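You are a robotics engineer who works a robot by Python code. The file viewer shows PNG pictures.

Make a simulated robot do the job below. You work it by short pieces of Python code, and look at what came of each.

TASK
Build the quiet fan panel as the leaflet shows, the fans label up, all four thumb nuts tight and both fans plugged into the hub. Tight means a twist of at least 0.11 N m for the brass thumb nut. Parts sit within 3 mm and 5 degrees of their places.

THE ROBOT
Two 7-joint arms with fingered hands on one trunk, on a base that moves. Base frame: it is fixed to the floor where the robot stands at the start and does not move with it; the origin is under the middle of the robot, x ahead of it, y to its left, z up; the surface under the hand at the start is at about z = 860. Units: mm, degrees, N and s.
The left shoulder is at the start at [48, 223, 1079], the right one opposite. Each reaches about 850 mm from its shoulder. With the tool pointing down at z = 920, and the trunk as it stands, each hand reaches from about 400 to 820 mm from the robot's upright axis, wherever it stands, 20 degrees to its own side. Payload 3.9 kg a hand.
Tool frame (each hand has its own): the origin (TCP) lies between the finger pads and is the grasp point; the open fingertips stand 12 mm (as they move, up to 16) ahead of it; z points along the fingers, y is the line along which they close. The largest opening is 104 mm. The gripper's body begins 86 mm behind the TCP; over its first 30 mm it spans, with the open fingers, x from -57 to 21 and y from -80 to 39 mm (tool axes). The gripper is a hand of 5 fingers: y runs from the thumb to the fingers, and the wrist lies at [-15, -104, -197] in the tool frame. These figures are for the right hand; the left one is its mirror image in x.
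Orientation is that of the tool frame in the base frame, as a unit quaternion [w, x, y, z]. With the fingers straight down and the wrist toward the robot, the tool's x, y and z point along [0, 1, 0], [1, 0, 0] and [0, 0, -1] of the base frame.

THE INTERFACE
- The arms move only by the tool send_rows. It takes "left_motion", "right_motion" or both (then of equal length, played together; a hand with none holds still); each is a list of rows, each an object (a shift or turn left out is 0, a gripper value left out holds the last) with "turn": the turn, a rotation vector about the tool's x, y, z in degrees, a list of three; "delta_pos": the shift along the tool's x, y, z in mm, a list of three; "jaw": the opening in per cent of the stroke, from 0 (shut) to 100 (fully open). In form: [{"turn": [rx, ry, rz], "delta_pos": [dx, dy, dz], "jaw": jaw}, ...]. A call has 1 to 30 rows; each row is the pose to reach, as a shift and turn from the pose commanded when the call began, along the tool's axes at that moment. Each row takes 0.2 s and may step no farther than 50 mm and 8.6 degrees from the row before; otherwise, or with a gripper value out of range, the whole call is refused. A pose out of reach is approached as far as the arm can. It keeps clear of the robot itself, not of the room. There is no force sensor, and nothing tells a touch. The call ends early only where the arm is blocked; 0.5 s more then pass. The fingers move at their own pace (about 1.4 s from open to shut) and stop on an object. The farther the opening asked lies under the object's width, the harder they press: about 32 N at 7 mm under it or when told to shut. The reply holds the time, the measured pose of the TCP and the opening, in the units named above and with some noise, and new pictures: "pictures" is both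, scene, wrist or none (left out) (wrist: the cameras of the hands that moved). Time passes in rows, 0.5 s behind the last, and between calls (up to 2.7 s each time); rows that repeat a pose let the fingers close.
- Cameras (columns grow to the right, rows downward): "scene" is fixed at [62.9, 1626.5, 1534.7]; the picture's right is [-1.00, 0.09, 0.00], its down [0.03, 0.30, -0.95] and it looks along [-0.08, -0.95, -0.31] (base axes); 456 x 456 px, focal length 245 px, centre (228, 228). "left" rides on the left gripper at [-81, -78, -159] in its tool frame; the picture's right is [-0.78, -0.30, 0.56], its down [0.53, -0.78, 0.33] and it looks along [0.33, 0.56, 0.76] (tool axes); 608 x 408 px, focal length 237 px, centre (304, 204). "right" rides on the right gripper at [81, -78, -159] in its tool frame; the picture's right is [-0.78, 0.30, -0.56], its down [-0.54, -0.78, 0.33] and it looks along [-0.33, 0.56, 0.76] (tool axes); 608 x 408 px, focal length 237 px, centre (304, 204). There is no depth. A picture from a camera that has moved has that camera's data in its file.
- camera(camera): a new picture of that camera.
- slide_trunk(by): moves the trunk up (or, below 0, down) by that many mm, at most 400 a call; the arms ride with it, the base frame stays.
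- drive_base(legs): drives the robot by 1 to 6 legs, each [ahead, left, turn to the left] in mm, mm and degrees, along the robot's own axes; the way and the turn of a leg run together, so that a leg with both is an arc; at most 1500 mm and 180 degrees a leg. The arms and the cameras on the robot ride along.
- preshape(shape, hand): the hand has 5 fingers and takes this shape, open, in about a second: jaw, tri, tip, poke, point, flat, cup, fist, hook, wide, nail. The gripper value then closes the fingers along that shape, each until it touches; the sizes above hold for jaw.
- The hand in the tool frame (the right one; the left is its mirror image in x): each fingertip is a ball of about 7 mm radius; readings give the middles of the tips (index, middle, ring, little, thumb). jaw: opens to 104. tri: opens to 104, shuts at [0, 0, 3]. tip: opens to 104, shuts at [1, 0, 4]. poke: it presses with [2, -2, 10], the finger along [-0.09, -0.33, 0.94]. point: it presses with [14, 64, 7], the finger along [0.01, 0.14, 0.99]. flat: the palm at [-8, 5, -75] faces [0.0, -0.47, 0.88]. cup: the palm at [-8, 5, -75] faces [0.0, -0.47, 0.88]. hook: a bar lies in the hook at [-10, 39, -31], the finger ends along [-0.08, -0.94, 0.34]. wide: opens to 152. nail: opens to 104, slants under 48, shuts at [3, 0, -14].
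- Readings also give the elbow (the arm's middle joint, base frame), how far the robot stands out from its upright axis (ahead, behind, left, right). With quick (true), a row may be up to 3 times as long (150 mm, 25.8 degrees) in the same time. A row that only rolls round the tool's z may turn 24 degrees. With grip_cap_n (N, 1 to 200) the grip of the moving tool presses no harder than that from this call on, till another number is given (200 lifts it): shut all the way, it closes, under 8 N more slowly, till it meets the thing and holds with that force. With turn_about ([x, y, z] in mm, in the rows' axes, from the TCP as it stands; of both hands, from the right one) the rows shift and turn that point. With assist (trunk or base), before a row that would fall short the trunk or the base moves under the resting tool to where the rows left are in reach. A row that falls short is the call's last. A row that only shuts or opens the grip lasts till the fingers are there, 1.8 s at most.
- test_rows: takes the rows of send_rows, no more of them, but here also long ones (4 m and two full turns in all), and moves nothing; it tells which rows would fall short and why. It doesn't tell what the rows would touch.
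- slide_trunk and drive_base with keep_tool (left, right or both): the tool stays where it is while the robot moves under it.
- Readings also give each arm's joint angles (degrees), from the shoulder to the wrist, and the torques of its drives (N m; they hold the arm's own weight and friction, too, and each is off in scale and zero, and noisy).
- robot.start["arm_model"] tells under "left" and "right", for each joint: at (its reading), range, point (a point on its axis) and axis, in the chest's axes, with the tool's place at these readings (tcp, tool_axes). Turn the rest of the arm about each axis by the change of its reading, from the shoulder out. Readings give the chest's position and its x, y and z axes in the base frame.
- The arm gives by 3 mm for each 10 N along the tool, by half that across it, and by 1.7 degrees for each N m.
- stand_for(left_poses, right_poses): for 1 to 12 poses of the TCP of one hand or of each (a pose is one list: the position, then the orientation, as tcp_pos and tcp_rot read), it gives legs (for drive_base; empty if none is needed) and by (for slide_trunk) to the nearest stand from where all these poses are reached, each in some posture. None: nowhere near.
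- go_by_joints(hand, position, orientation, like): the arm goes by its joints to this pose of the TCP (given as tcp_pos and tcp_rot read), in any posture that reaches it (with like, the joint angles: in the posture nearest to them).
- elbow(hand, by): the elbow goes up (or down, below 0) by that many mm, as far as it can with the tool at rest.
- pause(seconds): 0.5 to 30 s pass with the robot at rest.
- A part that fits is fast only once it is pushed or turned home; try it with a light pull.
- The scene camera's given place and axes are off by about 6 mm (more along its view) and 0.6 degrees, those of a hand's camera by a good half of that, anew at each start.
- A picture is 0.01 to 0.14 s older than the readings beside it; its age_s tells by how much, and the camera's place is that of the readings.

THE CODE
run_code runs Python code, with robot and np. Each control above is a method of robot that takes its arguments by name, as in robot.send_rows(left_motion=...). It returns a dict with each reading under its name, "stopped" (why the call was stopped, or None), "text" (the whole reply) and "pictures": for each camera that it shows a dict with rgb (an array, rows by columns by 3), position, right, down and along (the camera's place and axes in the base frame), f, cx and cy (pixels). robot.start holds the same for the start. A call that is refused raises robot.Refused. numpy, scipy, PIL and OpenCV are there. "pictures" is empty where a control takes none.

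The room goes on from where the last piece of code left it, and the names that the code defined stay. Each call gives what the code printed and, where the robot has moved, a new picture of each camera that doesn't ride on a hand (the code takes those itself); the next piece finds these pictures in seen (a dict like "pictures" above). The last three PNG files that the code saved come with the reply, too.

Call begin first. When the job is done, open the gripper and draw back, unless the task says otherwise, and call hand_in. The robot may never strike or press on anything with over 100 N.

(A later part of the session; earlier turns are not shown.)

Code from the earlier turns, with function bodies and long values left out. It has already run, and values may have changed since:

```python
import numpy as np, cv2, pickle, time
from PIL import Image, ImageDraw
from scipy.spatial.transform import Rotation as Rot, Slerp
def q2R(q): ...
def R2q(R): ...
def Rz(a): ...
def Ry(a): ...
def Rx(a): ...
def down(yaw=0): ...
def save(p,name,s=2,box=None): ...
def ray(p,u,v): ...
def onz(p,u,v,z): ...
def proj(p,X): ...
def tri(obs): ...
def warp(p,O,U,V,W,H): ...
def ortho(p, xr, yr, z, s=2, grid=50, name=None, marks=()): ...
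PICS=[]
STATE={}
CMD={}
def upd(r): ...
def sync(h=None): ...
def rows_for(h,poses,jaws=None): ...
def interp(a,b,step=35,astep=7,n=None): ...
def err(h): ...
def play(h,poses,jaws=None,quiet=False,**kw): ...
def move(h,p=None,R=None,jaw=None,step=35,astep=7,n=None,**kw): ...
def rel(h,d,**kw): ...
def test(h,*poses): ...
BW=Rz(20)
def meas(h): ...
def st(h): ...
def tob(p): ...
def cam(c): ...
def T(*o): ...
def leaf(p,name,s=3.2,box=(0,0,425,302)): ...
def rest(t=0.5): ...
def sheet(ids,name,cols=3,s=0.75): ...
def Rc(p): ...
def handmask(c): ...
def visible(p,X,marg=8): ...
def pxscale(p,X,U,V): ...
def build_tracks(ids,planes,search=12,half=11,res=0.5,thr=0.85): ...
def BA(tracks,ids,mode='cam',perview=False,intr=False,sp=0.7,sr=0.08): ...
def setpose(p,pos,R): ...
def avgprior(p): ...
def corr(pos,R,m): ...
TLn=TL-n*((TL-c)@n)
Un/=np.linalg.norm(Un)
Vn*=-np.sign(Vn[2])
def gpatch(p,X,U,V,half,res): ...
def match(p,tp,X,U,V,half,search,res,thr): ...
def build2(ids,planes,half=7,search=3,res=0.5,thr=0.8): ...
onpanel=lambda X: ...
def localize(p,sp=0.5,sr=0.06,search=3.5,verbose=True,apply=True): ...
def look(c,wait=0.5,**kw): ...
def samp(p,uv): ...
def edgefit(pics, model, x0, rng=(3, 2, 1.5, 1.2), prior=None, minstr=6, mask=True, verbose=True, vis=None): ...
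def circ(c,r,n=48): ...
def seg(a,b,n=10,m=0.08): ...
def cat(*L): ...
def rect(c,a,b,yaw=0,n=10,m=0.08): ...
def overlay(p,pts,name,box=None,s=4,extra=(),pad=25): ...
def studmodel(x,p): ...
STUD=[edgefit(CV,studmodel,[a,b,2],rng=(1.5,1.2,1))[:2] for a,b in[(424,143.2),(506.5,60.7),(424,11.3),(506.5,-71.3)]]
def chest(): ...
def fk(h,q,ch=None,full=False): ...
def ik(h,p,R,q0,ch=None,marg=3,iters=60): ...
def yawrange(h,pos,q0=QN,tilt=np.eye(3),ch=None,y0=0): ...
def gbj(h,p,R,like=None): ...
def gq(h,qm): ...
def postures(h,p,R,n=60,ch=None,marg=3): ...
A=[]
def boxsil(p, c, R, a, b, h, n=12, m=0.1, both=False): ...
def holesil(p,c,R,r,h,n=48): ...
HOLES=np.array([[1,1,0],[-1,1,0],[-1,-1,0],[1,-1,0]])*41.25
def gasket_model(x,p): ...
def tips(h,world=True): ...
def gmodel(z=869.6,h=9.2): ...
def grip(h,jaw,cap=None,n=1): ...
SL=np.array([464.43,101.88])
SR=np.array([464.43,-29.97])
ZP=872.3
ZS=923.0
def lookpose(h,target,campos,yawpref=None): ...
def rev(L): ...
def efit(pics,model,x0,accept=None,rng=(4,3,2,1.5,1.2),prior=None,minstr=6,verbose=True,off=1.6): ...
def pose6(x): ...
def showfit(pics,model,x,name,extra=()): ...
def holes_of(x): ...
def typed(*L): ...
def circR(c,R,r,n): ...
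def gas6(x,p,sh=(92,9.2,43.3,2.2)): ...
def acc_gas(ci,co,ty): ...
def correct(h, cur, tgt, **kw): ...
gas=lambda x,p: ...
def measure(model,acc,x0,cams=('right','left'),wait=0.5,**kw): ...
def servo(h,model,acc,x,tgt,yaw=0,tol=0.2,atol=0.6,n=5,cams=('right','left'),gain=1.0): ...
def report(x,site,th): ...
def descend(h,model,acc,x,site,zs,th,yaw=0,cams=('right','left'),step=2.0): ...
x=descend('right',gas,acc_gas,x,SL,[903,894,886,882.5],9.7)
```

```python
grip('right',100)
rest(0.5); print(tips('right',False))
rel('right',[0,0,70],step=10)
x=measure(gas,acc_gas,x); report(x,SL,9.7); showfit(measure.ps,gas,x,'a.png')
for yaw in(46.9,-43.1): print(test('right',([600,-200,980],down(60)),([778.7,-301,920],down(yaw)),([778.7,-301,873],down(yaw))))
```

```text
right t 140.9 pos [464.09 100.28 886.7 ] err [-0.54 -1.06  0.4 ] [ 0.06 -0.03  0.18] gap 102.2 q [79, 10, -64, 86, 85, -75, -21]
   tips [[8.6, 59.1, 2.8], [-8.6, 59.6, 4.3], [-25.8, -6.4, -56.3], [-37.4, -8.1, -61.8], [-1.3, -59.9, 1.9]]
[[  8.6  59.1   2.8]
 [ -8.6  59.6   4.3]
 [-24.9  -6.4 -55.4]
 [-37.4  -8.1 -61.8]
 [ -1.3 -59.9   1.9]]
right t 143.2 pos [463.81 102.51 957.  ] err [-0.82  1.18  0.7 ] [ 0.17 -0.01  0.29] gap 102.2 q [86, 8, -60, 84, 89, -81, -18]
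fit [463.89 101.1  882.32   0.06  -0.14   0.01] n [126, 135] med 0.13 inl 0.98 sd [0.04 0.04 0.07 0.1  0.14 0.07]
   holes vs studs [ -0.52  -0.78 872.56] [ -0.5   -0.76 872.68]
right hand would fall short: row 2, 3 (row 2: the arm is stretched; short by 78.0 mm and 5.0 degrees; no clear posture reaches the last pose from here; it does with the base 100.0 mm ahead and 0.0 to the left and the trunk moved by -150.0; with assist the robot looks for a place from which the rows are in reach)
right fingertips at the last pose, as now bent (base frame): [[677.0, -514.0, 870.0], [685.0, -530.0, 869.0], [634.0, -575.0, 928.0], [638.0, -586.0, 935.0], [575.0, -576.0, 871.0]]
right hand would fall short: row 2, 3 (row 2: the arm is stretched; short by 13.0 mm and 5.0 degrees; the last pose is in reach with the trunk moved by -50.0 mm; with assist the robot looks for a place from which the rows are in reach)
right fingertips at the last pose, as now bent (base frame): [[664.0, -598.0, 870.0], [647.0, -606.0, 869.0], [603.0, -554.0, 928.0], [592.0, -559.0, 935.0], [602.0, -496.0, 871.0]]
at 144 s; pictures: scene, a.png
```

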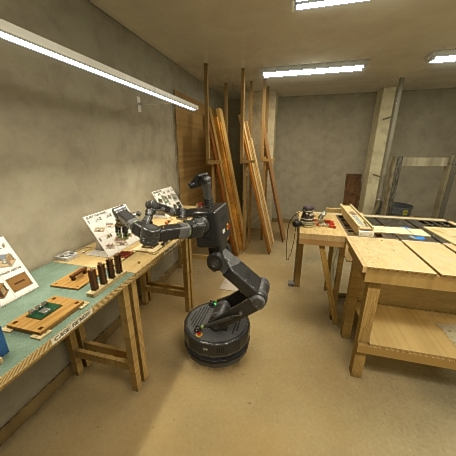

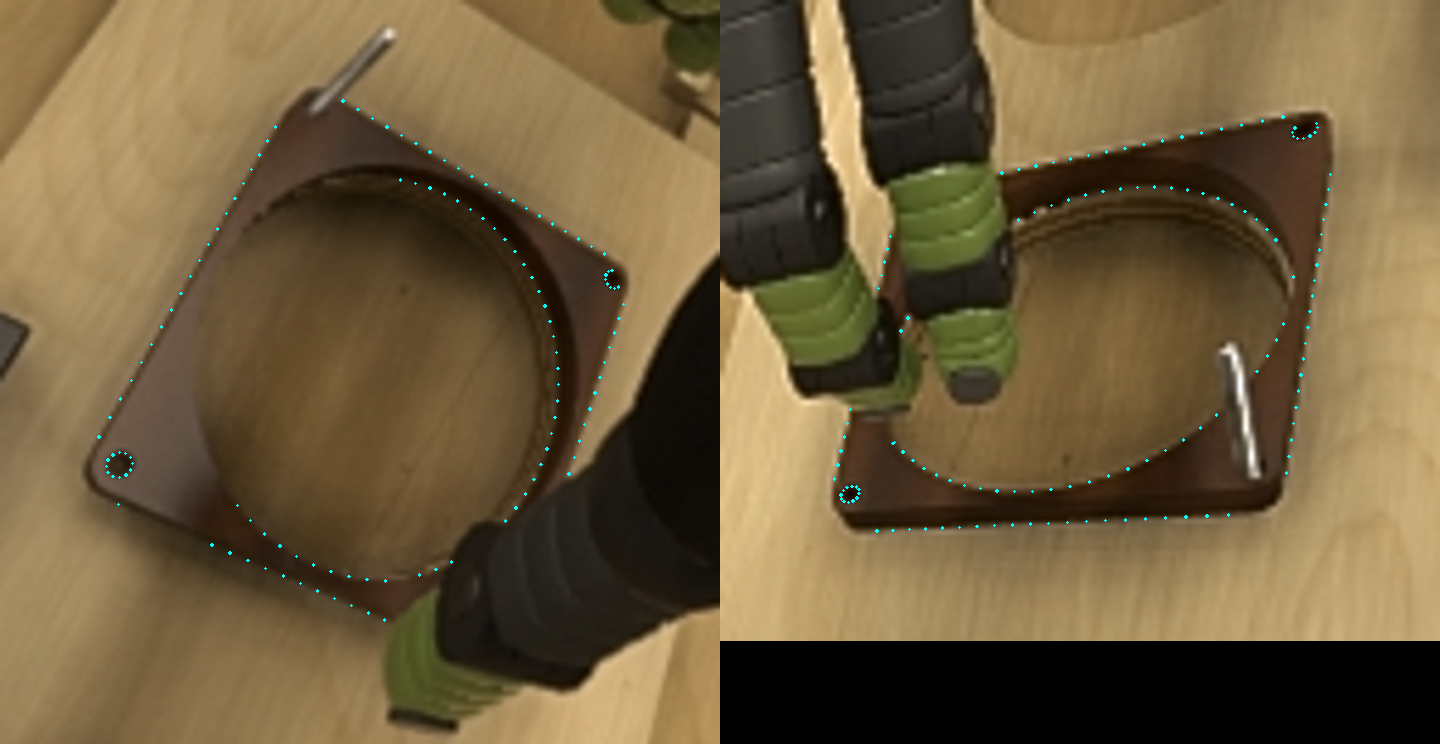

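```python
move('left',[450,360,1130],down(-20))
move('right',[500,-50,1050],down(50))
move('right',[560,-280,1070],down(0))
r=upd(robot.slide_trunk(by=-80)); print(r['stopped']); sync(); st('left');st('right'); print(chest(),STATE['trunk travel left (down, up)'])
for yaw in(-43.1,): print(test('right',([778.7,-301,920],down(yaw)),([778.7,-301,873],down(yaw)),([778.7,-301,960],down(yaw)),([464,-30,960],down(90)),([464,-30,885],down(90))))
```

```text
left t 145.7 pos [ 449.91  361.16 1128.2 ] err [-0.09  1.16 -1.8 ] [-0.24 -0.08 -0.2 ] gap 0.0 q [136, 73, -90, 100, 102, -87, 11]
right t 147.4 pos [ 498.75  -50.78 1051.2 ] err [-1.25 -0.78  1.2 ] [0.15 0.21 0.1 ] gap 102.2 q [94, 30, -55, 100, 82, -88, 17]
right t 150.1 pos [ 557.26 -280.84 1071.3 ] err [-2.74 -0.84  1.3 ] [-0.13 -0.19 -0.11] gap 102.2 q [97, 50, -55, 96, 68, -96, 37]
None
left t 151.7 pos [ 447.7   359.93 1050.9 ] err [0. 0. 0.] [0. 0. 0.] gap 0.0 q [106, 69, -37, 104, 94, -107, 16]
right t 151.7 pos [ 558.95 -279.06  991.5 ] err [0. 0. 0.] [0. 0. 0.] gap 102.2 q [93, 44, -33, 103, 59, -112, 35]
(array([  44.59,    0.59, 1000.2 ]), array([[ 0.97,  0.  ,  0.25],
       [-0.  ,  1.  , -0.  ],
       [-0.25, -0.  ,  0.97]])) [-124.0, 267.0]
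every row is in reach
right fingertips at the last pose, as now bent (base frame): [[437.0, -129.0, 882.0], [454.0, -135.0, 881.0], [447.0, -203.0, 940.0], [458.0, -208.0, 947.0], [405.0, -244.0, 883.0]]
at 152 s; pictures: scene
```

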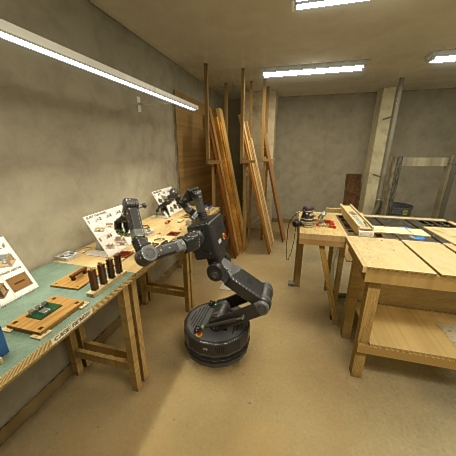

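```python
def st(h):
    e,a=err(h); print(h,'t',STATE['time_s'],'pos',meas(h)[0],'err',e,a,'gap',STATE[h+'_finger_gap'],'q',np.round(STATE[h+'_joint angles']).astype(int).tolist(),'elb',np.round(BW@STATE[h+'_elbow']).astype(int).tolist())
st('left')
move('right',[778.7,-301,960],down(-43.1))
move('right',[778.7,-301,905],step=15)
p=look('right')
x=efit([p],gas,[778.7,-301,870.2,0,0,46.9],acc_gas,prior=[5,5,.1,.1,.1,5]); print(p['pt'],np.degrees(Rot.from_matrix(p['Rt']@down(-43.1).T).as_rotvec()))
showfit([p],gas,x,'a.png',extra=[tips('right')])
```

```text
left t 151.7 pos [ 447.7   359.93 1050.9 ] err [0. 0. 0.] [0. 0. 0.] gap 0.0 q [106, 69, -37, 104, 94, -107, 16] elb [208, 525, 1010]
right t 153.9 pos [ 776.7  -301.33  957.6 ] err [-2.   -0.33 -2.4 ] [0.03 0.57 0.76] gap 102.2 q [116, 8, -55, 16, 31, -84, 44] elb [397, -253, 1065]
right t 155.1 pos [ 775.47 -300.28  903.8 ] err [-3.23  0.72 -1.2 ] [-0.06  0.51  0.76] gap 102.2 q [106, 15, -55, 33, 30, -88, 51] elb [402, -293, 1012]
pic 72 not located 0
fit [ 779.44 -300.34  870.5    -0.08   -0.04   46.97] n [147] med 0.08 inl 0.98 sd [0.04 0.08 0.2  0.13 0.11 0.07]
[ 775.41 -300.06  903.87] [-0.03  0.6   0.81]
at 156 s; pictures: scene, a.png
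```

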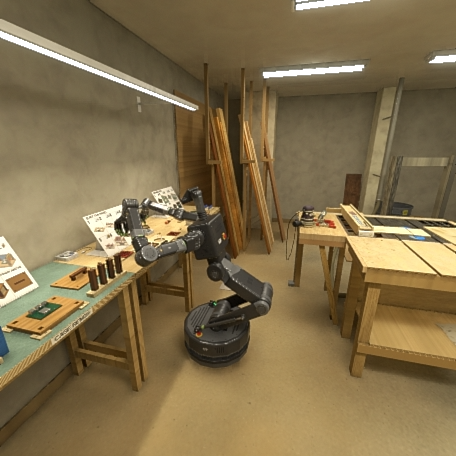

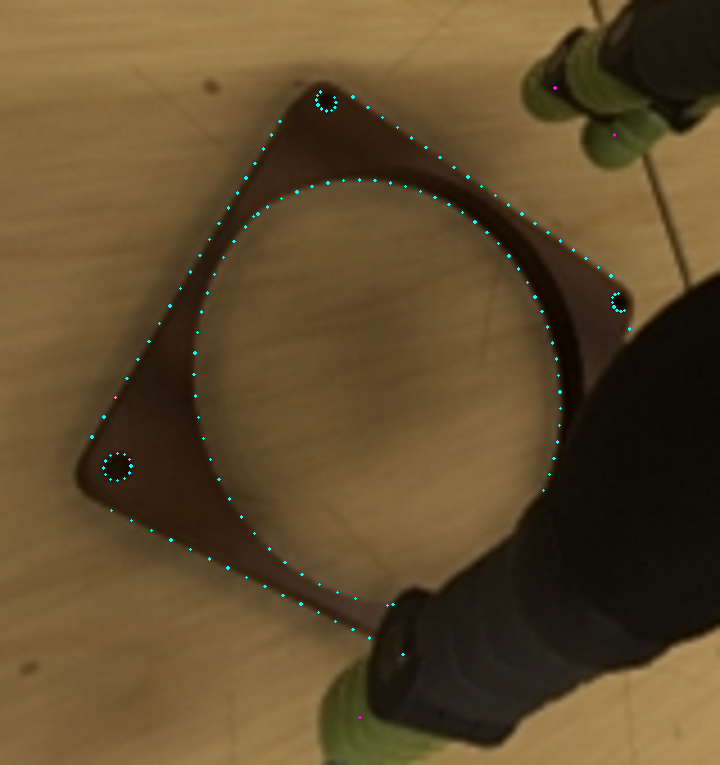

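```python
def resync(p): CMD[p['cam']]=(p['pt'].copy(),Rot.from_matrix(p['Rt']).as_matrix())
resync(p)
move('right',[x[0],x[1],885],down(x[5]-90),step=8)
p=look('right',verbose=False); print(p['pt']); resync(p)
move('right',[x[0],x[1],872.8],down(x[5]-90),step=5)
grip('right',0,12); rest()
rel('right',[0,0,30],step=8)
p=look('right',verbose=False)
xx=efit([p],gas,x+[0,0,30,0,0,0],acc_gas); print(p['pt']); showfit([p],gas,xx,'a.png')
```

```text
right t 157.3 pos [ 778.59 -300.96  883.4 ] err [-0.85 -0.61 -1.6 ] [0.1  0.06 0.21] gap 102.2 q [105, 15, -58, 32, 32, -85, 53] elb [401, -291, 1002]
[ 778.55 -301.28  883.66]
right t 158.8 pos [ 780.12 -300.19  872.9 ] err [0.68 0.15 0.1 ] [ 0.19 -0.29 -0.26] gap 102.2 q [103, 15, -58, 34, 31, -84, 54] elb [401, -296, 997]
right t 160.0 pos [ 780.03 -300.54  872.6 ] err [ 0.59 -0.2  -0.2 ] [ 0.19 -0.29 -0.26] gap 83.8 q [103, 15, -58, 34, 31, -84, 54] elb [402, -294, 997]
   tips [[8.5, 49.7, 3.8], [-9.0, 50.0, 2.6], [-24.9, -7.1, -58.6], [-35.9, -7.6, -64.2], [0.8, -51.6, 2.6]]
right t 161.7 pos [ 780.5 -299.2  901.7] err [ 1.06  1.15 -1.1 ] [ 0.19 -0.29 -0.15] gap 84.5 q [107, 14, -57, 30, 31, -85, 52] elb [405, -283, 1018]
fit [ 778.86 -299.44  899.37    0.     -0.1    47.12] n [117] med 0.1 inl 0.97 sd [0.04 0.09 0.21 0.14 0.17 0.07]
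[ 779.98 -300.    901.68]
at 162 s; pictures: scene, a.png
```

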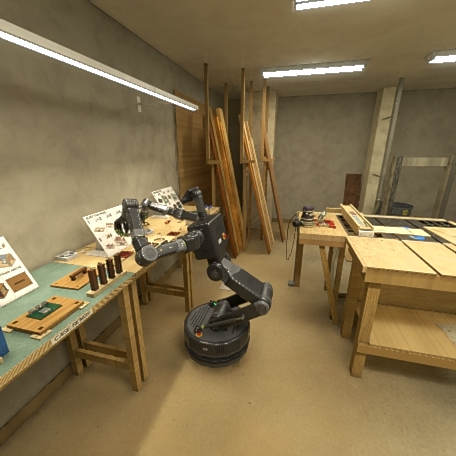

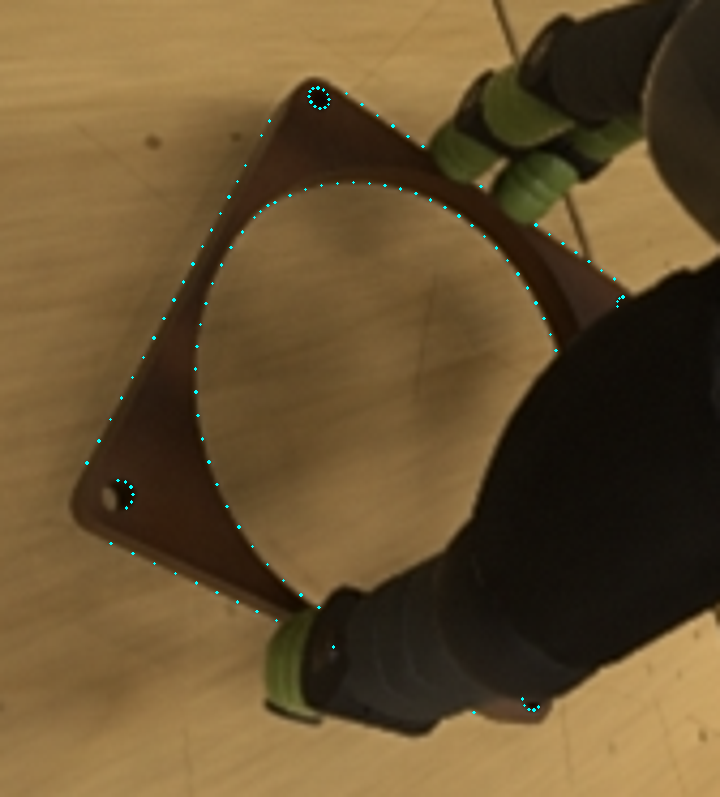

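```python
move('right',[740,-301,950],step=15)
move('right',[560,-290,960],down(10),step=25)
r=upd(robot.slide_trunk(by=80)); print(r['stopped']); sync()
p=look('right'); resync(p); p=look('left',0); resync(p)
move('right',[*SR,965],down(90),step=25)
move('left',[500,175,1000],down(-50))
p=look('right'); resync(p)
move('right',[*SR,948],down(90),step=10)
x=measure(gas,acc_gas,[*SR,945,0,0,0],rng=(6,4,3,2,1.5,1.2,1)); showfit(measure.ps,gas,x,'a.png')
for s in STUD[2:]: edgefit(measure.ps,studmodel,[*s,2],rng=(1.5,1.2,1))
```

```text
right t 163.7 pos [ 739.66 -301.61  948.6 ] err [-0.34 -0.61 -1.4 ] [ 0.09 -0.35 -0.26] gap 84.5 q [106, 22, -55, 49, 32, -98, 55] elb [390, -329, 1014]
right t 166.6 pos [ 561.36 -289.78  959.3 ] err [ 1.36  0.22 -0.7 ] [-0.07 -0.36 -0.39] gap 84.4 q [91, 53, -39, 104, 69, -99, 28] elb [288, -476, 961]
None
pic 75 loc 54 / 60 med 0.12 corr [-0.83  0.64  0.79 -0.03  0.06  0.05]
pic 76 loc 184 / 194 med 0.1 corr [ 0.35 -0.39  0.58  0.07 -0.03 -0.06]
right t 171.5 pos [463.85 -27.41 965.8 ] err [-0.58  2.56  0.8 ] [-0.02  0.11 -0.04] gap 84.4 q [75, 20, -40, 97, 86, -98, -23] elb [338, -327, 972]
left t 174.0 pos [500.41 175.33 997.8 ] err [ 0.41  0.33 -2.2 ] [0.36 0.07 0.39] gap 0.0 q [79, 46, -42, 106, 83, -89, 3] elb [279, 447, 1022]
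pic 77 loc 71 / 83 med 0.15 corr [-0.1   0.94 -1.12 -0.05  0.01  0.01]
right t 175.3 pos [464.16 -30.91 947.5 ] err [-0.27 -0.94 -0.5 ] [-0.09 -0.13  0.3 ] gap 84.3 q [72, 21, -41, 98, 85, -96, -25] elb [335, -328, 967]
fit [464.88 -32.45 945.57  -0.44   2.04   0.25] n [101, 112] med 0.12 inl 0.98 sd [0.03 0.04 0.05 0.06 0.09 0.05]
fit [424.03  11.24   1.03] n 24 med 0.2 inl 1.0
numpy/_core/fromnumeric.py:3860: RuntimeWarning: Mean of empty slice.
  return _methods._mean(a, axis=axis, dtype=dtype,
numpy/_core/_methods.py:144: RuntimeWarning: invalid value encountered in scalar divide
  ret = ret.dtype.type(ret / rcount)
code16:62: RuntimeWarning: Mean of empty slice.
  if verbose: print('fit',x,'n',len(r),'med',np.median(np.abs(r)).round(2),'inl',(np.abs(r)<0.5).mean().round(2))
fit [ 144874.42 -301732.94    2395.19] n 0 med nan inl nan
at 176 s; pictures: scene, a.png
```

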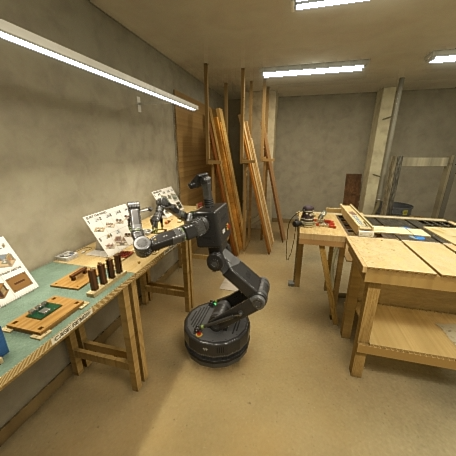

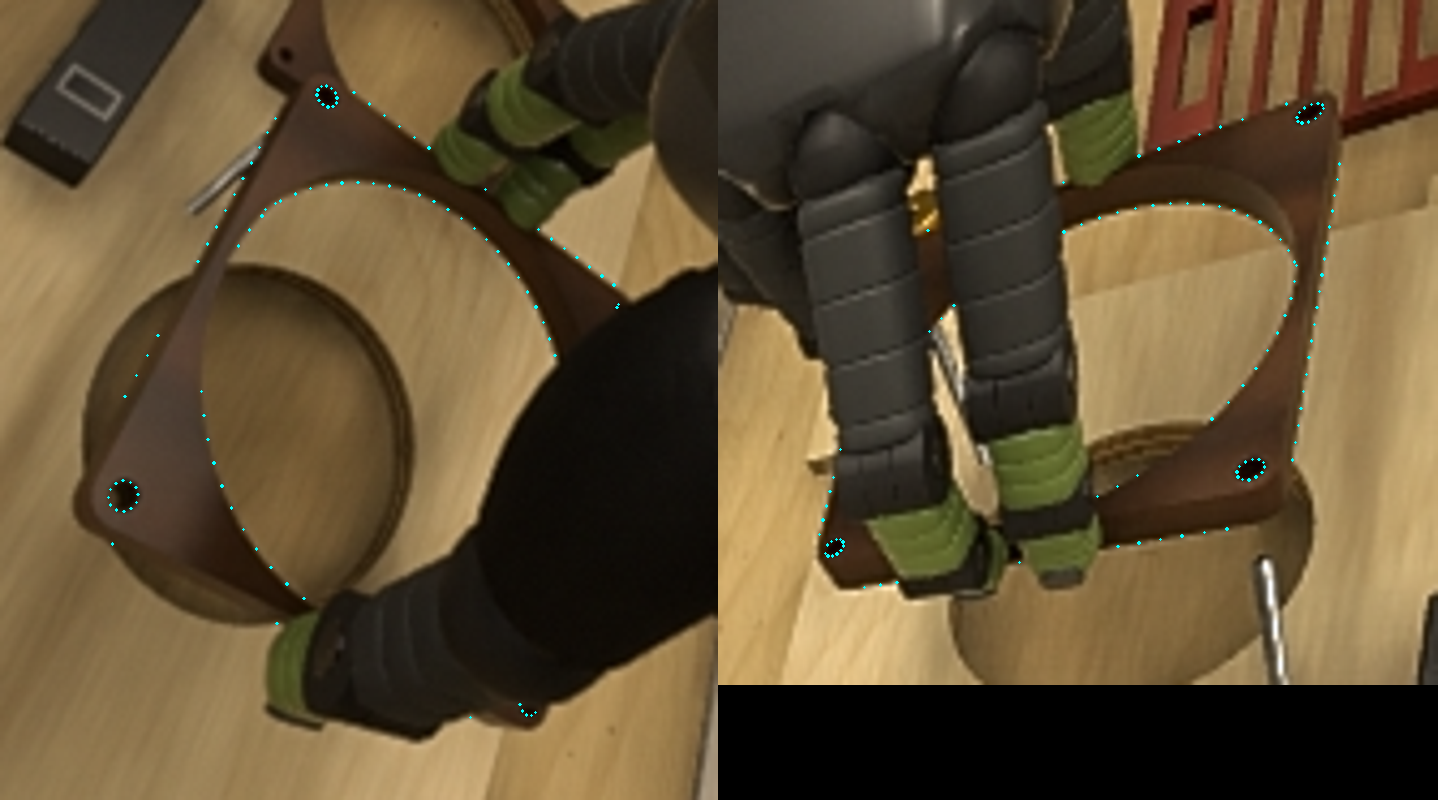

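```python
edgefit(measure.ps,lambda x,p:circ([x[0],x[1],ZP],42.76),[*SR],rng=(1.5,1.2,1))
r=upd(robot.elbow(hand='right',by=60)); st('right')
x=measure(gas,acc_gas,x)
x=servo('right',gas,acc_gas,x,[*SR,ZS+2+9.7],tol=0.3)
report(x,SR,9.7)
x=descend('right',gas,acc_gas,x,SR,[931,928,920,908,896,886,882.5],9.7,step=1.5)
showfit(measure.ps,gas,x,'a.png'); st('right')
```

```text
fit [464.45 -29.96] n 68 med 0.08 inl 0.9
right t 176.8 pos [464.1  -30.72 947.6 ] err [-0.33 -0.75 -0.4 ] [-0.09 -0.13  0.3 ] gap 85.0 q [83, 30, -59, 98, 96, -82, -26] elb [332, -371, 1020]
fit [464.86 -32.28 945.37  -0.37   1.98   0.55] n [98, 110] med 0.11 inl 0.99 sd [0.03 0.04 0.06 0.06 0.1  0.05]
fit [463.64 -29.91 934.37   0.18   0.17   0.04] n [94, 116] med 0.14 inl 0.99 sd [0.04 0.04 0.06 0.07 0.1  0.05]
fit [464.62 -29.3  935.27   0.15   0.17   0.09] n [95, 117] med 0.12 inl 0.98 sd [0.03 0.04 0.05 0.06 0.09 0.05]
fit [464.06 -30.35 934.29  -0.45   0.02   0.16] n [94, 111] med 0.13 inl 0.98 sd [0.03 0.04 0.06 0.07 0.09 0.05]
fit [464.58 -29.8  935.52   0.38  -1.95  -0.18] n [91, 113] med 0.1 inl 0.99 sd [0.03 0.04 0.05 0.07 0.09 0.05]
fit [464.87 -29.31 935.27  -0.13  -0.1    0.43] n [92, 105] med 0.1 inl 0.99 sd [0.03 0.04 0.06 0.07 0.09 0.05]
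   holes vs studs [  0.14   0.33 925.4 ] [  0.77   0.95 925.73]
fit [464.4  -30.07 931.17  -0.17  -0.    -0.03] n [87, 112] med 0.11 inl 0.99 sd [0.03 0.04 0.06 0.07 0.09 0.05]
   holes vs studs [ -0.    -0.1  921.34] [ -0.05  -0.15 921.59]
fit [464.5  -30.4  927.25   0.28   0.35  -0.09] n [87, 112] med 0.1 inl 0.99 sd [0.03 0.04 0.06 0.07 0.1  0.05]
   holes vs studs [  0.08  -0.31 918.  ] [ -0.05  -0.44 917.1 ]
fit [464.15 -30.04 920.4   -0.32  -0.12  -0.63] n [77, 97] med 0.12 inl 0.96 sd [0.04 0.04 0.07 0.09 0.13 0.07]
   holes vs studs [  0.19   0.32 910.38] [ -0.72  -0.58 911.02]
fit [464.92 -29.96 907.51   0.18   0.08   0.17] n [83, 104] med 0.13 inl 0.96 sd [0.04 0.04 0.07 0.09 0.14 0.07]
   holes vs studs [  0.35  -0.08 898.01] [  0.6    0.16 897.62]
fit [464.1  -30.28 895.43   0.12   0.28   0.5 ] n [84, 103] med 0.11 inl 0.97 sd [0.04 0.04 0.07 0.09 0.14 0.06]
   holes vs studs [ -0.73  -0.65 886.02] [ -0.02   0.07 885.44]
fit [464.1  -30.07 886.02  -0.28   0.51  -0.34] n [82, 91] med 0.1 inl 0.97 sd [0.04 0.04 0.08 0.1  0.14 0.06]
   holes vs studs [ -0.17   0.09 876.48] [ -0.66  -0.39 876.16]
fit [464.59 -29.88 882.74   0.29  -0.15  -0.28] n [80, 93] med 0.09 inl 0.94 sd [0.04 0.04 0.07 0.1  0.14 0.05]
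   holes vs studs [  0.39   0.34 873.15] [ -0.01  -0.06 872.94]
right t 195.7 pos [463.38 -27.58 884.  ] err [-1.34  0.27 -1.14] [0.28 0.13 0.16] gap 84.0 q [76, 32, -62, 100, 91, -75, -28] elb [320, -380, 988]
at 196 s; pictures: scene, a.png
```

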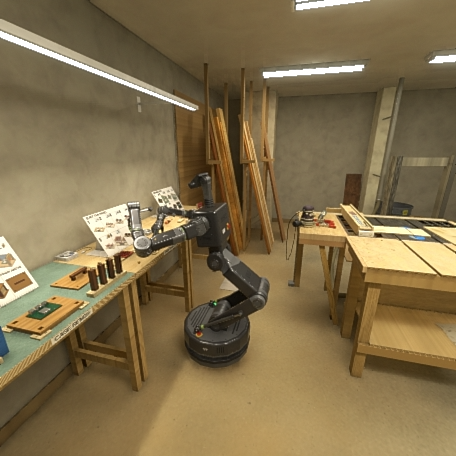

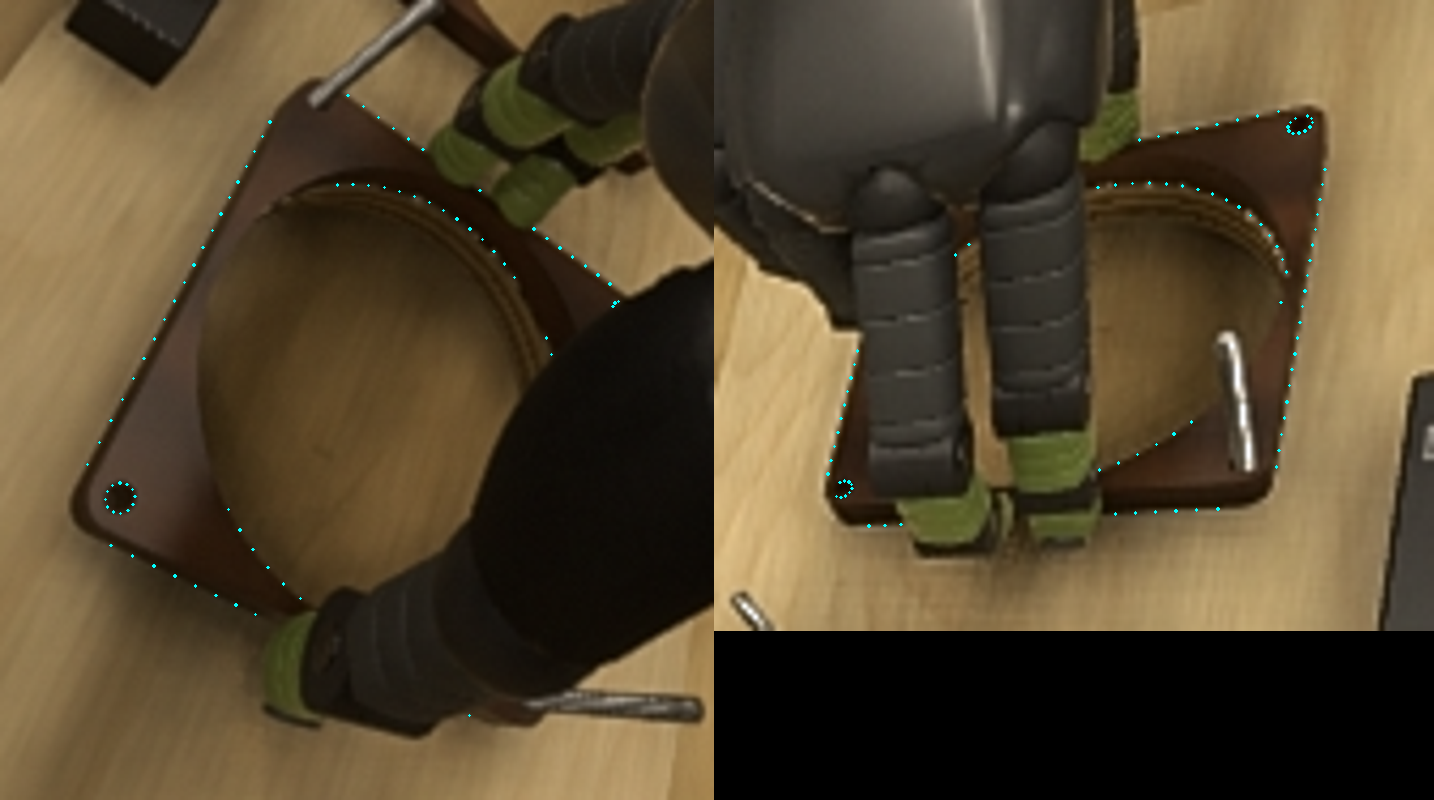

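```python
grip('right',97)
rel('right',[0,0,75],step=10)
x=measure(gas,acc_gas,x); report(x,SR,9.7)
def fan6(x,p,sh=(92,25,2.2,43.3,17.3)):
    c,R=pose6(x)
    if len(x)>6: sh=x[6:]
    q=[np.array([sx*sh[0]/2,sy*sh[0]/2,0]) for sx,sy in[(1,1),(-1,1),(-1,-1),(1,-1)]]
    top=cat(*[seg(c+R@q[i],c+R@q[(i+1)%4],20,0.1) for i in range(4)])
    return typed((top,0),(rev(circR(c,R,sh[3],72)),2),(circR(c,R,sh[4],36),2),*[(rev(circR(c+R@h,R,sh[2],12)),1) for h in HOLES])
def acc_fan(ci,co,ty):
    wh=(ci[...,2]>ci[...,0]*0.66)&(ci.sum(-1)>330)
    return wh&np.where(ty==0,co[...,2]<ci[...,2]-15,co.sum(-1)<ci.sum(-1)-60)
FA=efit(A+[PICS[34],PICS[29]],fan6,[664,-163,885.4,0,0,-1.5,92,25,2.2,43.3,17.3],acc_fan,prior=[9,9,9,9,9,9,1,1,1,1,1])
showfit([A[0],A[3]],fan6,FA,'a.png')
save(A[0],'b.png',6,(20,10,240,160))
```

```text
right t 197.3 pos [463.38 -27.58 884.1 ] err [-1.34  0.27 -1.04] [ 0.18 -0.    0.16] gap 98.0 q [76, 32, -62, 100, 91, -75, -28] elb [320, -380, 988]
   tips [[8.8, 58.4, 2.7], [-8.9, 57.1, 3.9], [-25.1, -7.1, -56.7], [-37.0, -7.9, -62.2], [-0.4, -57.4, 1.5]]
right t 199.3 pos [463.9 -29.3 959. ] err [-0.82 -1.46 -1.14] [0.3  0.01 0.16] gap 98.8 q [84, 30, -58, 99, 96, -81, -24] elb [335, -372, 1022]
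fit [464.58 -30.04 882.31  -0.    -0.17  -0.14] n [125, 134] med 0.14 inl 0.97 sd [0.04 0.04 0.07 0.1  0.15 0.07]
   holes vs studs [  0.28   0.03 872.49] [  0.08  -0.17 872.73]
fit [ 664.19 -163.48  885.16   -0.01    0.05   -1.43   92.27   25.      2.03   43.13   17.42] n [227, 227, 160, 228, 228, 229] med 0.11 inl 0.91 sd [0.02 0.02 0.04 0.04 0.04 0.03 0.04 1.25 0.02 0.02 0.04]
at 200 s; pictures: scene, a.png, b.png
```

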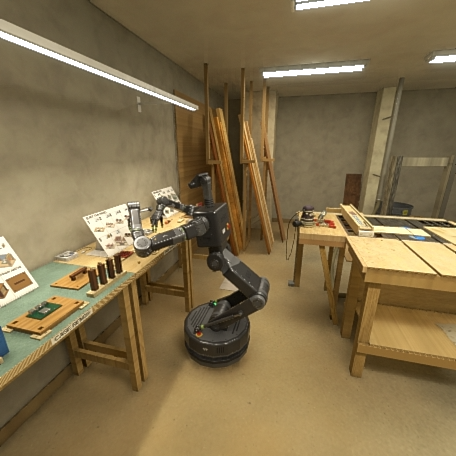

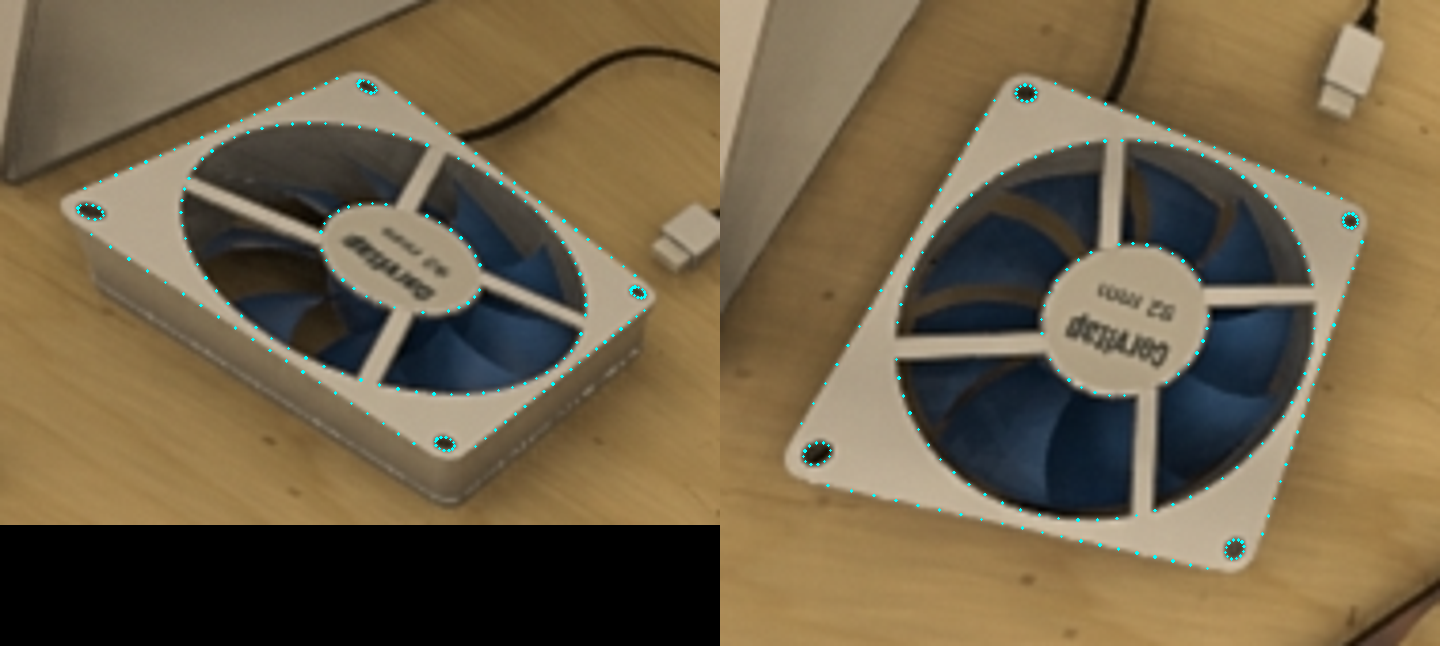

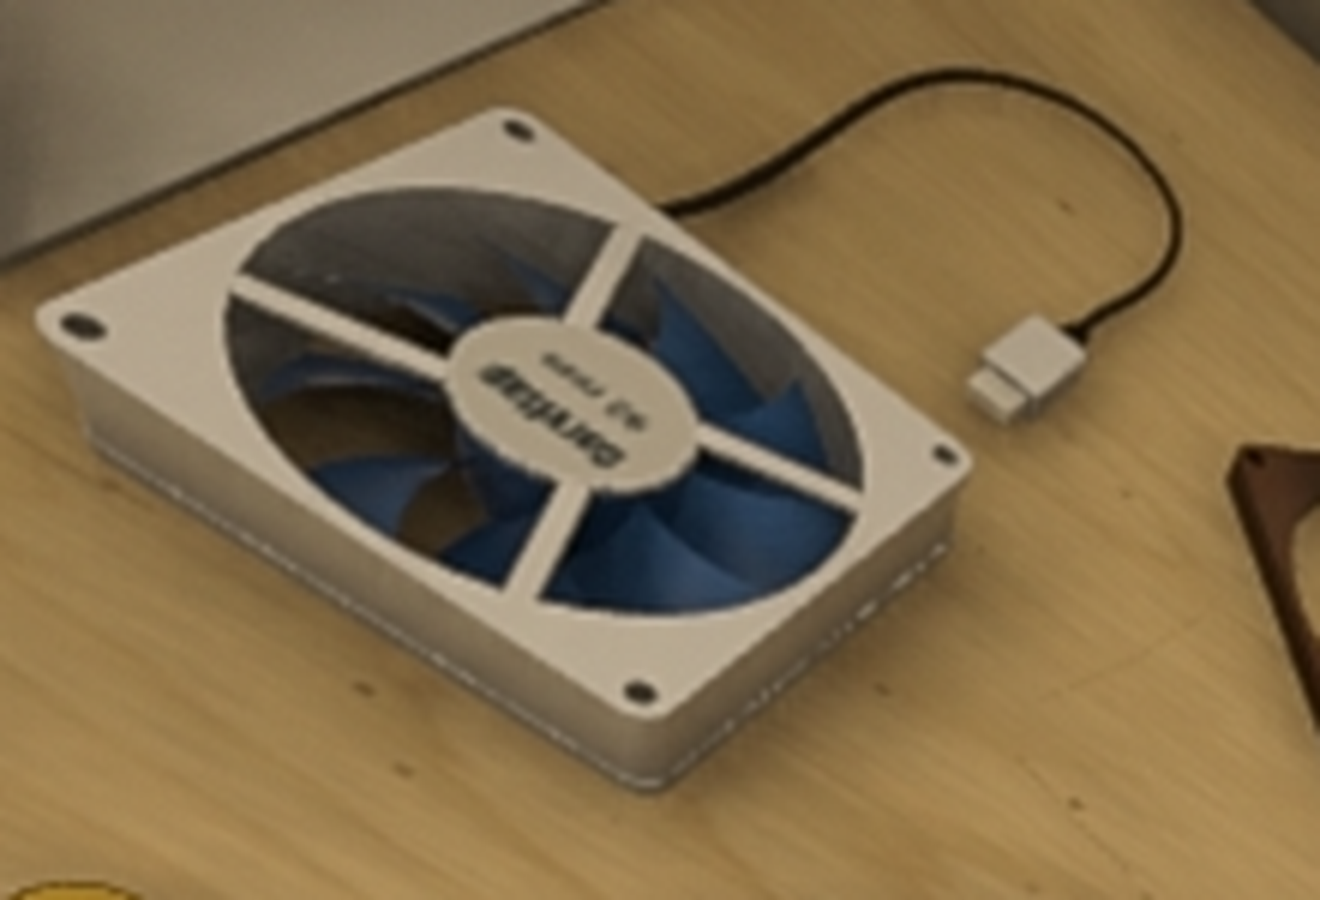

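```python
def stack(box,s,ids_,minsc=0.9):
    acc=0;W=0
    O=TLn+Un*box[0]+Vn*box[1]; w,h=int((box[2]-box[0])*s),int((box[3]-box[1])*s); C=O+Un*w/s/2+Vn*h/s/2; used=[]
    for i in ids_:
        p=PICS[i]
        if not all(visible(p,O+Un*a*w/s+Vn*b*h/s,1) for a in(0,1) for b in(0,1)): continue
        sc=pxscale(p,C,Un,Vn)
        if sc<minsc: continue
        a=warp(p,O,Un/s,Vn/s,w,h).astype(float); a*=200/np.percentile(a,90,axis=(0,1)); acc=acc+a*sc**4; W+=sc**4; used.append((i,round(sc,2)))
    print(used); a=acc/W; a=a+1.0*(a-cv2.GaussianBlur(a,(0,0),s*0.6))
    return np.clip(a,0,255).astype(np.uint8)
idsL=[p['id'] for p in PICS if p['cam']=='left' and 2<=p['id']<45]
Image.fromarray(stack((308,205,410,265),13,idsL,0.8)).save('a.png')
Image.fromarray(stack((210,70,305,135),13,idsL,0.7)).save('b.png')
```

```text
[(6, np.float64(0.86)), (7, np.float64(0.99))]
[(6, np.float64(0.94)), (8, np.float64(0.84)), (9, np.float64(0.79)), (10, np.float64(0.79)), (11, np.float64(0.79))]
at 200 s; pictures: a.png, b.png
```

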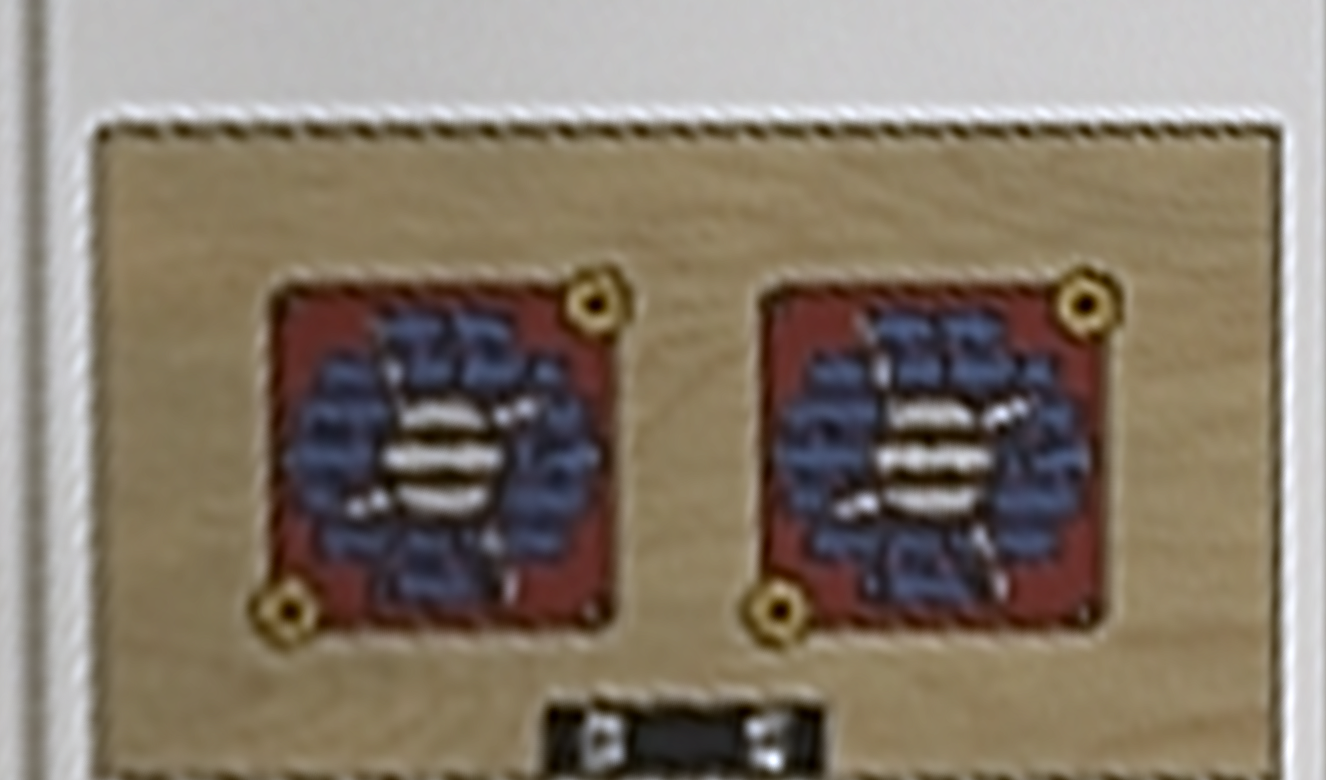

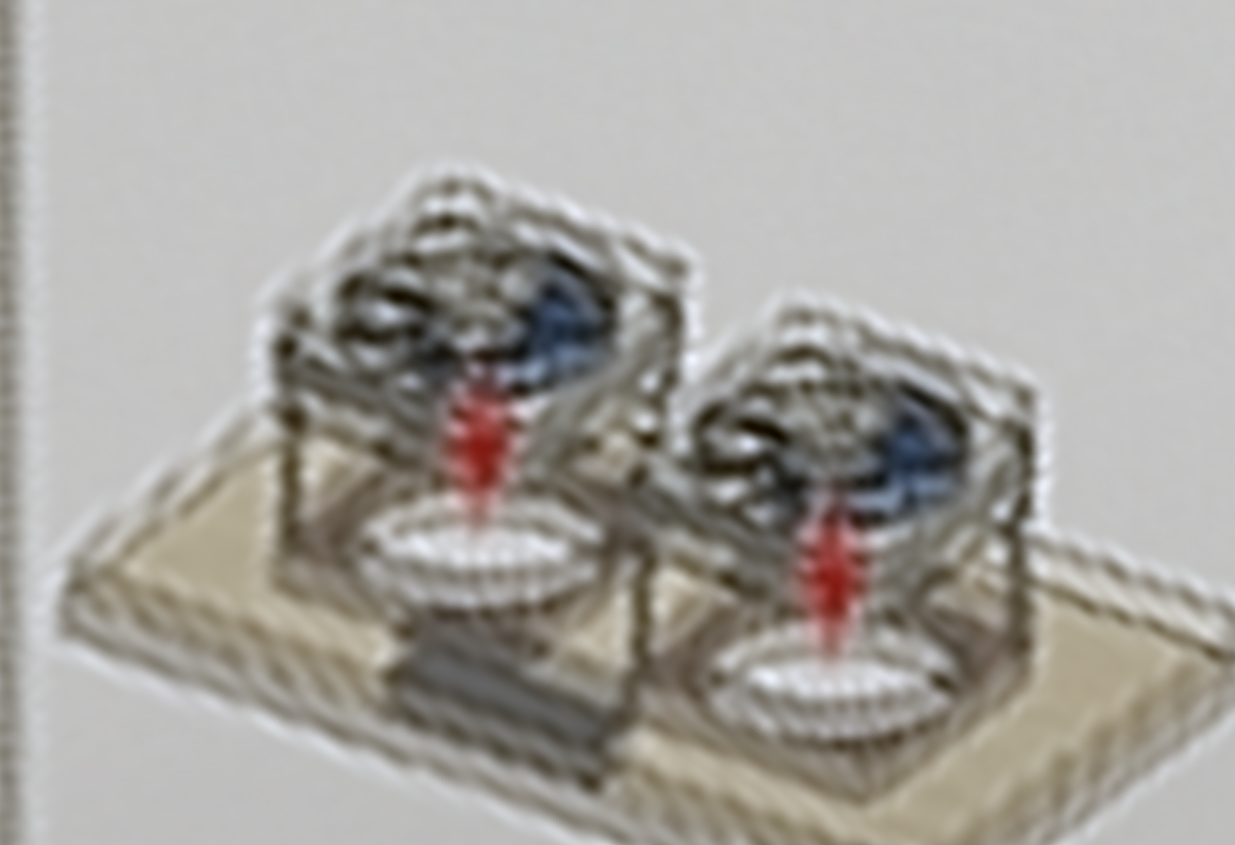

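```python
fan=lambda x,p: fan6(x,p,(92.2,25,2.05,43.13,17.42))
move('right',[520,-150,985],down(30))
move('right',[664.2,-165.5,960],down(-1.4),jaw=100)
p=look('right'); resync(p)
move('right',[664.2,-165.5,912],down(-1.4),step=12)
p=look('right'); resync(p); print(p['pt'])
x=efit([p],fan,FA[:6],acc_fan,prior=[5,5,.1,.1,.1,5]); save(p,'a.png'); print(tips('right',False))
```

```text
right t 202.1 pos [ 518.36 -151.44  983.7 ] err [-1.64 -1.44 -1.3 ] [0.19 0.18 0.23] gap 98.8 q [87, 46, -58, 108, 73, -83, 28] elb [283, -444, 1054]
right t 203.5 pos [ 664.41 -166.5   961.3 ] err [ 0.21 -1.    1.3 ] [0.16 0.03 0.46] gap 97.2 q [92, 29, -66, 77, 54, -82, 43] elb [341, -369, 1063]
pic 108 loc 46 / 56 med 0.18 corr [ 0.25  0.58  0.48  0.03  0.02 -0.03]
right t 205.7 pos [ 665.58 -163.84  911.8 ] err [ 1.38  1.66 -0.2 ] [ 0.09 -0.07 -0.04] gap 97.2 q [86, 30, -67, 78, 50, -79, 45] elb [334, -369, 1032]
pic 109 loc 27 / 40 med 0.25 corr [-0.09  0.64  0.14  0.03 -0.04 -0.07]
[ 664.7  -164.96  910.99]
fit [ 664.11 -163.6   885.17    0.01   -0.09   -1.44] n [168] med 0.08 inl 0.94 sd [0.05 0.04 0.12 0.1  0.13 0.06]
[[  9.1  57.6   3.7]
 [ -8.5  58.6   4.2]
 [-25.1  -7.1 -56.7]
 [-36.6  -7.7 -61.9]
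 [  1.2 -59.5   1.2]]
at 206 s; pictures: scene, a.png
```

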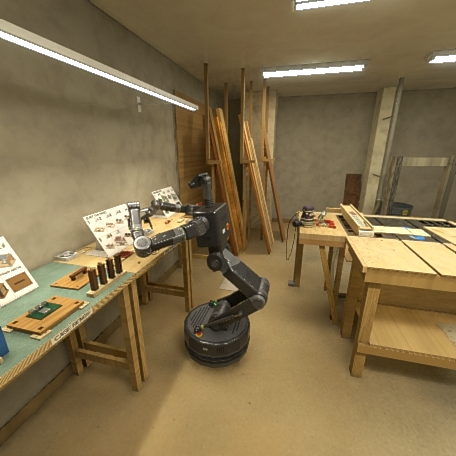

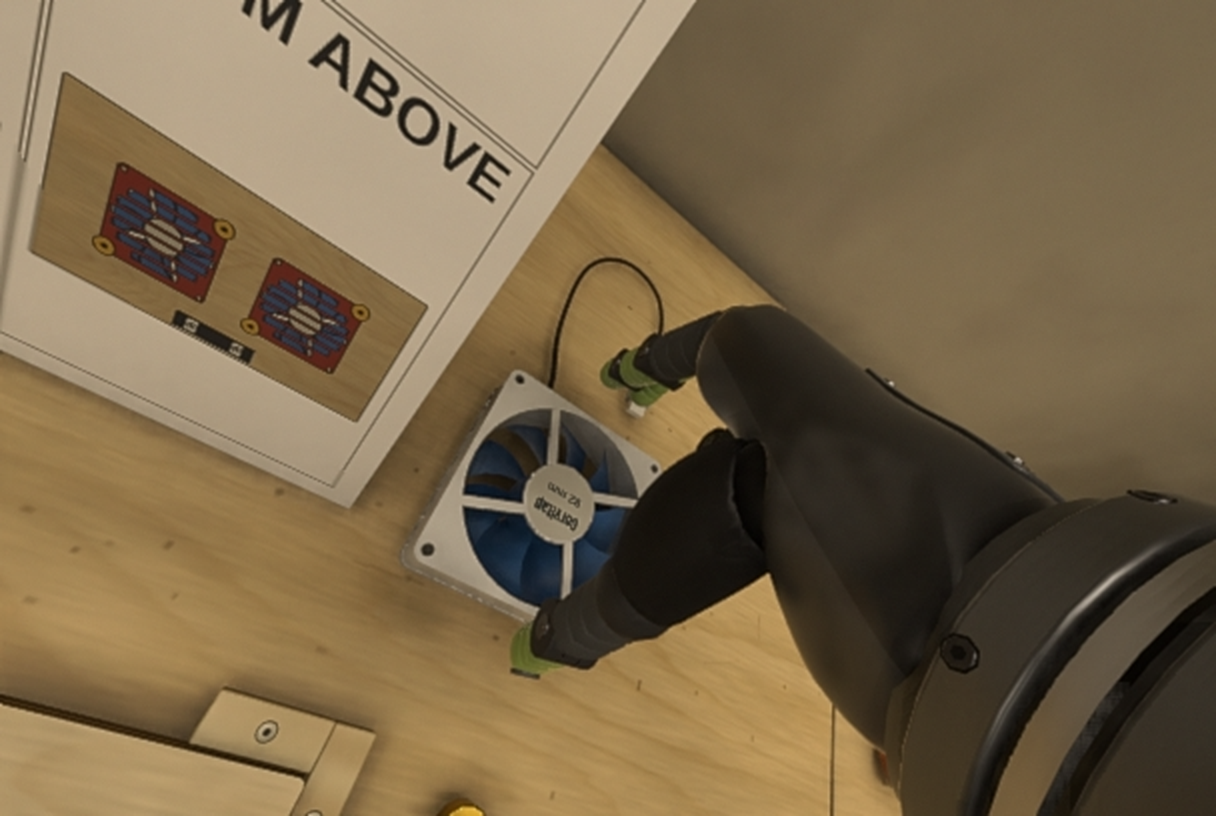

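```python
a=warp(p,TLn+Un*320+Vn*215,Un/12,Vn/12,960,540)
b=warp(p,[664.2-50,-163.5-50,874],[0,1/5.4,0],[1/5.4,0,0],540,540)
Image.fromarray(np.concatenate([a,b],1)).save('a.png')
move('right',[665,-165,879],down(-1.4),step=6)
grip('right',0,20); rest()
p=look('right'); x=efit([p],fan,FA[:6],acc_fan); print(p['pt'],tips('right',False))
rel('right',[0,0,15],step=5)
p=look('right'); x=efit([p],fan,x+[0,0,15,0,0,0],acc_fan); print(p['pt']); save(p,'b.png')
```

```text
right t 209.9 pos [ 665.05 -164.46  878.7 ] err [ 0.05  0.54 -0.3 ] [ 0.07  0.09 -0.46] gap 97.2 q [84, 30, -69, 78, 49, -76, 47] elb [333, -372, 1023]
right t 210.8 pos [ 665.06 -164.77  879.  ] err [ 0.06  0.23 -0.  ] [ 0.07  0.09 -0.46] gap 92.7 q [84, 30, -69, 78, 49, -76, 47] elb [334, -374, 1020]
   tips [[7.2, 54.9, 3.9], [-9.0, 51.2, 3.8], [-25.1, -7.1, -56.7], [-36.6, -7.7, -61.9], [0.5, -54.0, 3.1]]
pic 110 loc 18 / 29 med 0.3 corr [ 0.06  0.12 -0.11  0.12 -0.01 -0.05]
fit [ 664.72 -163.74  885.13   -0.03   -0.03   -1.4 ] n [95] med 0.09 inl 0.94 sd [0.09 0.06 0.16 0.18 0.16 0.07]
[ 664.7  -165.42  878.87] [[  7.9  53.6   4.6]
 [ -9.   51.2   3.8]
 [-25.   -6.6 -62.8]
 [-36.5  -6.2 -67.7]
 [ -0.3 -50.4   4.2]]
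right t 213.0 pos [ 664.34 -164.82  894.2 ] err [-0.66  0.18  0.2 ] [ 0.16  0.03 -0.36] gap 92.0 q [85, 30, -68, 78, 50, -77, 46] elb [335, -372, 1026]
pic 111 loc 24 / 34 med 0.29 corr [-0.15  0.65  0.23  0.07 -0.01 -0.06]
fit [ 664.33 -163.31  899.32   -1.57    0.36   -1.11] n [119] med 0.1 inl 0.92 sd [0.08 0.06 0.17 0.16 0.16 0.07]
[ 664.33 -165.13  893.27]
at 213 s; pictures: scene, a.png, b.png
```

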